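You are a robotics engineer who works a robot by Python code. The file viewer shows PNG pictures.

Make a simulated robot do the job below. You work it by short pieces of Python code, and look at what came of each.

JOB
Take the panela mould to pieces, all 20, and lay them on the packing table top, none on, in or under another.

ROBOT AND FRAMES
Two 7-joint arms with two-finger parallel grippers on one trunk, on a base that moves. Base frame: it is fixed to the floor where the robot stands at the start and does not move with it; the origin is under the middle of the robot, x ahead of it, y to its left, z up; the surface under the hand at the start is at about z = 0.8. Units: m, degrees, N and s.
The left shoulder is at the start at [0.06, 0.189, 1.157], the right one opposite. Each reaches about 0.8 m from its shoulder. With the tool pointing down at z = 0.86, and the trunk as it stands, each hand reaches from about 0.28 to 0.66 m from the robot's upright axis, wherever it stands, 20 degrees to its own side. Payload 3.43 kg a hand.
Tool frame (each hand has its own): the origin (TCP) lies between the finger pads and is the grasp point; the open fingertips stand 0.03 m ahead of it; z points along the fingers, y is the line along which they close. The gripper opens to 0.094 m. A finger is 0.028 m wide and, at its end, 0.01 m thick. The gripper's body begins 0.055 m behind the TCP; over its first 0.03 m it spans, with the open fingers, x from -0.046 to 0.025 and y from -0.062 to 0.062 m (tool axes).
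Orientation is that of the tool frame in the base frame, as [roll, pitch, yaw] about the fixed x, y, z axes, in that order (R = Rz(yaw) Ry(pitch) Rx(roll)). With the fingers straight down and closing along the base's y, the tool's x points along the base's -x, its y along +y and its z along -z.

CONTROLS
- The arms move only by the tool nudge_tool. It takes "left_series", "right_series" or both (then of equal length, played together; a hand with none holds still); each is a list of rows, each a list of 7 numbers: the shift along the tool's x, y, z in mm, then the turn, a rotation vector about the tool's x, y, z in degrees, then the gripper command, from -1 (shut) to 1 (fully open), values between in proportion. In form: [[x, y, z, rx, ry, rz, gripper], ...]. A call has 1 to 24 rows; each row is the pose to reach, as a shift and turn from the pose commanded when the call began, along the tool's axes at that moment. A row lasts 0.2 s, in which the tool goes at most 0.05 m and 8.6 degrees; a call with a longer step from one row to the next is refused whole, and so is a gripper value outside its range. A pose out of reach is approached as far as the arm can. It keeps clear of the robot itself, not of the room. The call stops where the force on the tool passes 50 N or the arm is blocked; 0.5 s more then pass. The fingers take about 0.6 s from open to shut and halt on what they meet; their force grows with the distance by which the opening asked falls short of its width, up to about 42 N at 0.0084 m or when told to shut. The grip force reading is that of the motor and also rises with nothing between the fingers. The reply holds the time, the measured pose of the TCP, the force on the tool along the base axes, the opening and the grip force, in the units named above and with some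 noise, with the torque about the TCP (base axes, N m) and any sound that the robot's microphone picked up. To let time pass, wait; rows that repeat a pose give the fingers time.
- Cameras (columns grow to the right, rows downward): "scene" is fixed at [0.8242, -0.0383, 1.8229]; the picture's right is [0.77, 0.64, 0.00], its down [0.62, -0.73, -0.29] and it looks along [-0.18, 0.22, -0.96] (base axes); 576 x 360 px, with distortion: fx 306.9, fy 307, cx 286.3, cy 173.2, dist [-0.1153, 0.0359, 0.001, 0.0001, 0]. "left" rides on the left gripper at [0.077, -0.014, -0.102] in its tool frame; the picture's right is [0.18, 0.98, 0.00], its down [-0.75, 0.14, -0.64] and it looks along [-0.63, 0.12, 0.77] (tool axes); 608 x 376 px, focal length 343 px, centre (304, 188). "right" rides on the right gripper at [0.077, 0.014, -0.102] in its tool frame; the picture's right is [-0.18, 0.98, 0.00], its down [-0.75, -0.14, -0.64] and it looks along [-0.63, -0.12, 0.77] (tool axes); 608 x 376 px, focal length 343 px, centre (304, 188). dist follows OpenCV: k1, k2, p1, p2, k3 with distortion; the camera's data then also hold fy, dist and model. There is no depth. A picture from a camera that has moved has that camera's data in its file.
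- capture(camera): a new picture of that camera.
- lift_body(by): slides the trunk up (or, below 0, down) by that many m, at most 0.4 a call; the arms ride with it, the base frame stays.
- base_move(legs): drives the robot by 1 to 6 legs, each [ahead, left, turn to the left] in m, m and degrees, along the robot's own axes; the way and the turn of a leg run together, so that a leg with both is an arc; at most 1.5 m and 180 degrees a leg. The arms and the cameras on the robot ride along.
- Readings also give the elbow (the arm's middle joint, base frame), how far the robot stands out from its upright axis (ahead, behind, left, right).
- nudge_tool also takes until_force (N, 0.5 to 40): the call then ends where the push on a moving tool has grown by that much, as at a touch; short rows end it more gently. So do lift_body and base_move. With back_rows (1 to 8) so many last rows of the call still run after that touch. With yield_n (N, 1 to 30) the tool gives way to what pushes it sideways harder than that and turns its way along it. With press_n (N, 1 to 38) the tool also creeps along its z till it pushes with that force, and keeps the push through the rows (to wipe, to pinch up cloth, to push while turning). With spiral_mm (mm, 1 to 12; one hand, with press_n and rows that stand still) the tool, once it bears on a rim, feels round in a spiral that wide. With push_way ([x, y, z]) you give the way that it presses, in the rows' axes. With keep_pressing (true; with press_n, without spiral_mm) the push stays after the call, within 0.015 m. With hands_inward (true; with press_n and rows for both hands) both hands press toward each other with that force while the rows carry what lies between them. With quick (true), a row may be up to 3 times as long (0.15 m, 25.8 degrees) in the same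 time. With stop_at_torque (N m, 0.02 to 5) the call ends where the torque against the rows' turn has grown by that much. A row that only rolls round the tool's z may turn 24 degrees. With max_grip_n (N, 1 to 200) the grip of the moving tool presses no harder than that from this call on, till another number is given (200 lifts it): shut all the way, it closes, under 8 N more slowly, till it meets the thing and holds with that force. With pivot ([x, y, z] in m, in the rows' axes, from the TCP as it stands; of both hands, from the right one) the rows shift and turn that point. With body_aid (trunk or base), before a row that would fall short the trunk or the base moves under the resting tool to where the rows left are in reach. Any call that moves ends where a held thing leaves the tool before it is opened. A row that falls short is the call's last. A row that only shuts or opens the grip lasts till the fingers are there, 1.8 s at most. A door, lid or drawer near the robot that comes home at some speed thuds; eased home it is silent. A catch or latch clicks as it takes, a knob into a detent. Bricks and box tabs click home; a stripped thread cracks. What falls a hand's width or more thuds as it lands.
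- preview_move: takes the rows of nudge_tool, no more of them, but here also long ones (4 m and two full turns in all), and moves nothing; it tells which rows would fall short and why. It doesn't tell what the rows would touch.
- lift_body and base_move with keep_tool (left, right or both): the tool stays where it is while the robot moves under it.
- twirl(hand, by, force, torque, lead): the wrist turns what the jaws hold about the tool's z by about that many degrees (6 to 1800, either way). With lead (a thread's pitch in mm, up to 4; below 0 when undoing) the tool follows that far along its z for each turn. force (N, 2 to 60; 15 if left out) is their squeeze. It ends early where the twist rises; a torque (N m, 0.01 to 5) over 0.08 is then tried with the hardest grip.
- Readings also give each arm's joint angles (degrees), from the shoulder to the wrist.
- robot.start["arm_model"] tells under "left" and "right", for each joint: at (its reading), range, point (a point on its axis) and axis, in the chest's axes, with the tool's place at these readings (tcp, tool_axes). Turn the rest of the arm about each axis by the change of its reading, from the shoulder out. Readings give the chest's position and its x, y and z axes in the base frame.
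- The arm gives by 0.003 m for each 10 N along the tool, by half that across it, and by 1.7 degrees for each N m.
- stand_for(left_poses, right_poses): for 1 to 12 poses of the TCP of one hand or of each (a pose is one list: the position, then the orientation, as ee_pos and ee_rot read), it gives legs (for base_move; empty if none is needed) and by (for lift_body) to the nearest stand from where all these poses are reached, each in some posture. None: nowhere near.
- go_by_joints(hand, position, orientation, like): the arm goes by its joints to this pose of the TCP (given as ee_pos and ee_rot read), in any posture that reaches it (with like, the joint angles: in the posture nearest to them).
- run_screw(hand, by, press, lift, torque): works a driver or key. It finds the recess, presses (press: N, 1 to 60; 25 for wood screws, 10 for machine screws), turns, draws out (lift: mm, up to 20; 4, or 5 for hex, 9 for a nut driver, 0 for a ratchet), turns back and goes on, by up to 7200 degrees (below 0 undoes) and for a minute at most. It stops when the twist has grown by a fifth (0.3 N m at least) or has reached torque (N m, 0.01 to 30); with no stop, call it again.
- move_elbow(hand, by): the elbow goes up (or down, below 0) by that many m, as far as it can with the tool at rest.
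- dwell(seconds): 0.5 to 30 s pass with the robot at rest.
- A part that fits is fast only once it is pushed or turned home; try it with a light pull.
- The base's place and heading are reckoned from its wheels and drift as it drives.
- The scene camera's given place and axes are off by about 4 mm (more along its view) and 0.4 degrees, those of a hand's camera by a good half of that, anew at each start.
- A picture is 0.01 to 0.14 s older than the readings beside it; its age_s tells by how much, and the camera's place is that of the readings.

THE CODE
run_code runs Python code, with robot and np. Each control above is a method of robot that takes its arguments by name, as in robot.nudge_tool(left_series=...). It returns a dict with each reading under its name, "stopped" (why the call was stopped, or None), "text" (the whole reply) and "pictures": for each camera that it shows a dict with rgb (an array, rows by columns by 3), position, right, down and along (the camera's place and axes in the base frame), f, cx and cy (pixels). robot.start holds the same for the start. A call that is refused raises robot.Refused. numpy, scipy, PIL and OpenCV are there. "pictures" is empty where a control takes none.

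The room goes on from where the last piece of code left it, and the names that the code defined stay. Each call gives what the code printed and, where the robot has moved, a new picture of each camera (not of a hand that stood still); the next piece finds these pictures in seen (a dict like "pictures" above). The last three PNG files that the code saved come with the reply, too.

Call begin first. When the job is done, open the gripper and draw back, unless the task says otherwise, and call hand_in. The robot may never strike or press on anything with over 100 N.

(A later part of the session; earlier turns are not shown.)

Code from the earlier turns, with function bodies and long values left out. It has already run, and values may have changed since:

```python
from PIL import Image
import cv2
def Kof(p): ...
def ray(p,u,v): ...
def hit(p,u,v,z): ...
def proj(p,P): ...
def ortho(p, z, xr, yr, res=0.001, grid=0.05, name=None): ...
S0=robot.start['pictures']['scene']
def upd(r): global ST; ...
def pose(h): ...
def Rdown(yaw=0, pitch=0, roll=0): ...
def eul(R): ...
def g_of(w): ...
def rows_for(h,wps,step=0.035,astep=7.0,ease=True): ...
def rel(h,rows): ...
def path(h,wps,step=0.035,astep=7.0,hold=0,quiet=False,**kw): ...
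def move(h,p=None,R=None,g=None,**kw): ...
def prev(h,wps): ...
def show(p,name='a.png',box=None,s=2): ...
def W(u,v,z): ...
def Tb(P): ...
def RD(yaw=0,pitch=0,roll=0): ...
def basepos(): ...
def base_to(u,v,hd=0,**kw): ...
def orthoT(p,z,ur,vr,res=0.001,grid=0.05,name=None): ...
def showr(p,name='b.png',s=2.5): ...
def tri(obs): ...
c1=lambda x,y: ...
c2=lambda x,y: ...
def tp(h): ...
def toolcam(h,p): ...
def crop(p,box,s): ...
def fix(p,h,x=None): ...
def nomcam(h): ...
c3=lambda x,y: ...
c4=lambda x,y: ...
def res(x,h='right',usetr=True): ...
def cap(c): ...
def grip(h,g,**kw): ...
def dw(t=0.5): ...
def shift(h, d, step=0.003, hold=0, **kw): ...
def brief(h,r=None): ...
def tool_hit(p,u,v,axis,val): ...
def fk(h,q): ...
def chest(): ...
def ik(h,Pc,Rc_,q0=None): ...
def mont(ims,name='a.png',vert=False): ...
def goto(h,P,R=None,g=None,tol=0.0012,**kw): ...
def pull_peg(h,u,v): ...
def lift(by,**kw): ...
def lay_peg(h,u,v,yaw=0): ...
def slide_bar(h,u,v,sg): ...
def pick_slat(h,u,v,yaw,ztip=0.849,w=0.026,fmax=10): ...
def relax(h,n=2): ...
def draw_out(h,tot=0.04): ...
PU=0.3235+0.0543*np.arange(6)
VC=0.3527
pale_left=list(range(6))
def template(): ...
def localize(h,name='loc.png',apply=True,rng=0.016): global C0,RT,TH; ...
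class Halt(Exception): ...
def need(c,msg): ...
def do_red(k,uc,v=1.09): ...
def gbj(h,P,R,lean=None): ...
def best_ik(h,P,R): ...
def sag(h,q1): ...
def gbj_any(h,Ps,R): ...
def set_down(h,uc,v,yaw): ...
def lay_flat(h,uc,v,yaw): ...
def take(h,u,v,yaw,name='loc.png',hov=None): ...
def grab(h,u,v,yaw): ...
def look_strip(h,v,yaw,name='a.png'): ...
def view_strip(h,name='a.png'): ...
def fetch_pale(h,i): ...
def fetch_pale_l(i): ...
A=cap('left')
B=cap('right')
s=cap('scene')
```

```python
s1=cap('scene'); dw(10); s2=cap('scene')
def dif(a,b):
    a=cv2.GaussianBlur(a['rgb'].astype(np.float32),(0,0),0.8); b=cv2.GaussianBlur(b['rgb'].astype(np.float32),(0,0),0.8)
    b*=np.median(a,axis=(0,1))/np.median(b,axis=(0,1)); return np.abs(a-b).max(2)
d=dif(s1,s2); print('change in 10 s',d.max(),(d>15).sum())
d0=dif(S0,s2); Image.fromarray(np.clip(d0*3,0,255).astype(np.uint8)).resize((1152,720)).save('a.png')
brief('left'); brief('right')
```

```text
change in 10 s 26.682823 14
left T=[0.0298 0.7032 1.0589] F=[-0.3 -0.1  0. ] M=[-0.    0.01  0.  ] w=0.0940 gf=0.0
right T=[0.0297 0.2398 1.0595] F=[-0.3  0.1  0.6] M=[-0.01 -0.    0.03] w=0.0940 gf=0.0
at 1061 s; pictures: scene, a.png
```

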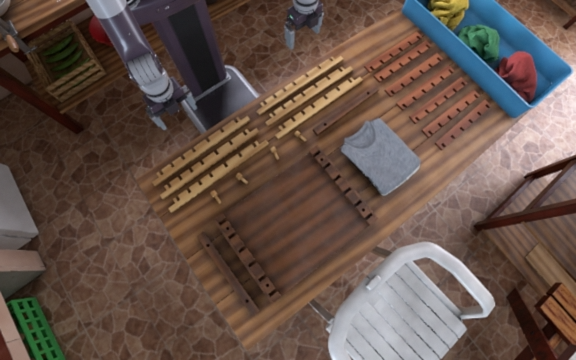

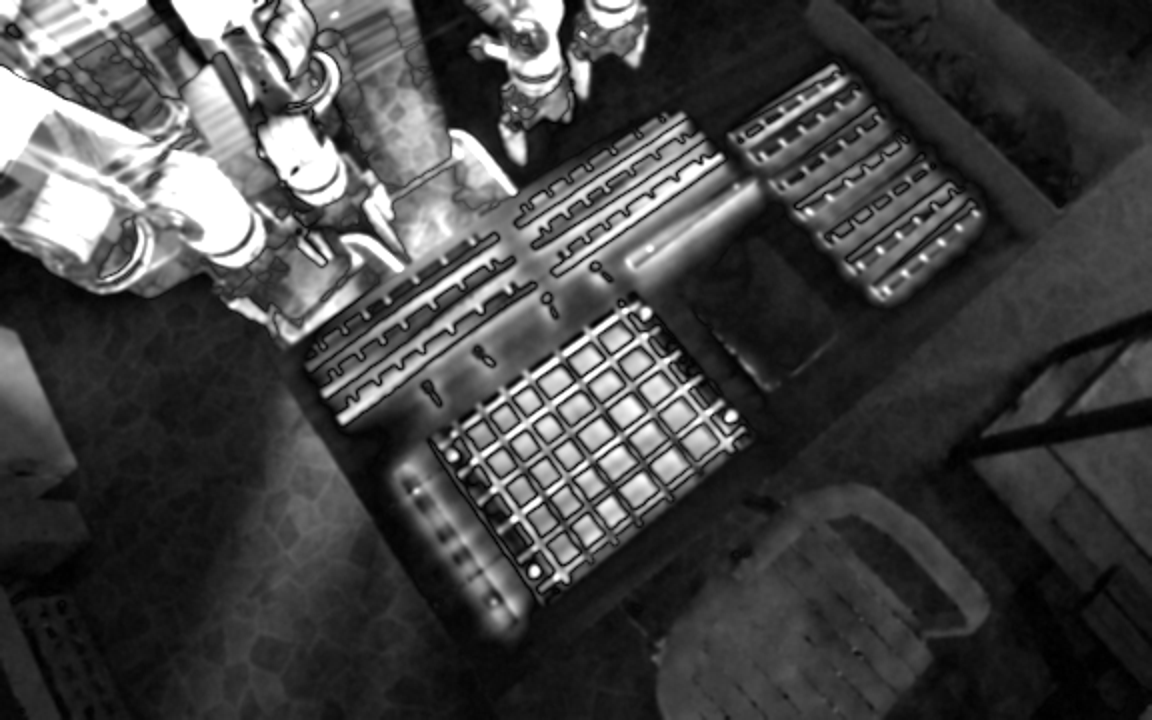

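```python
print(np.argwhere(d>15)[:,::-1].tolist())
dw(10); s3=cap('scene'); d2=dif(s2,s3); print(d2.max(),np.argwhere(d2>15)[:,::-1].tolist())
mont([crop(q,(200,120,320,215),5) for q in (s1,s3)])
```

```text
[[322, 12], [289, 14], [290, 14], [289, 15], [290, 15], [289, 16], [290, 16], [291, 17], [292, 17], [162, 72], [162, 73], [148, 106], [178, 111], [152, 112]]
3.7052422 []
at 1071 s; pictures: scene, a.png
```

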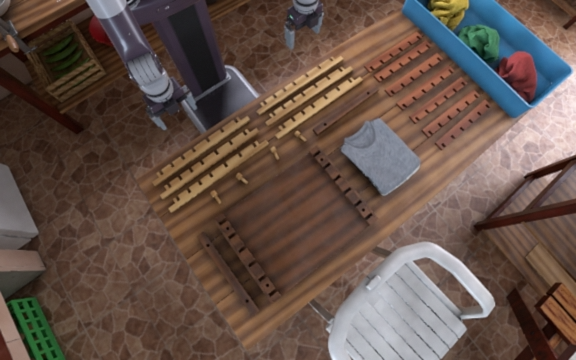

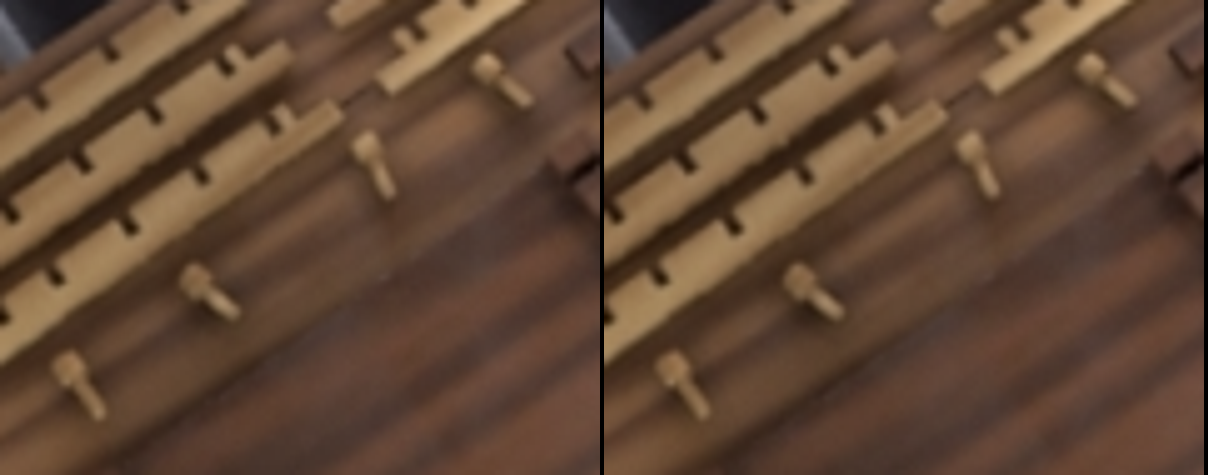

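Request:
hand_in()

```text
Handed in.
```

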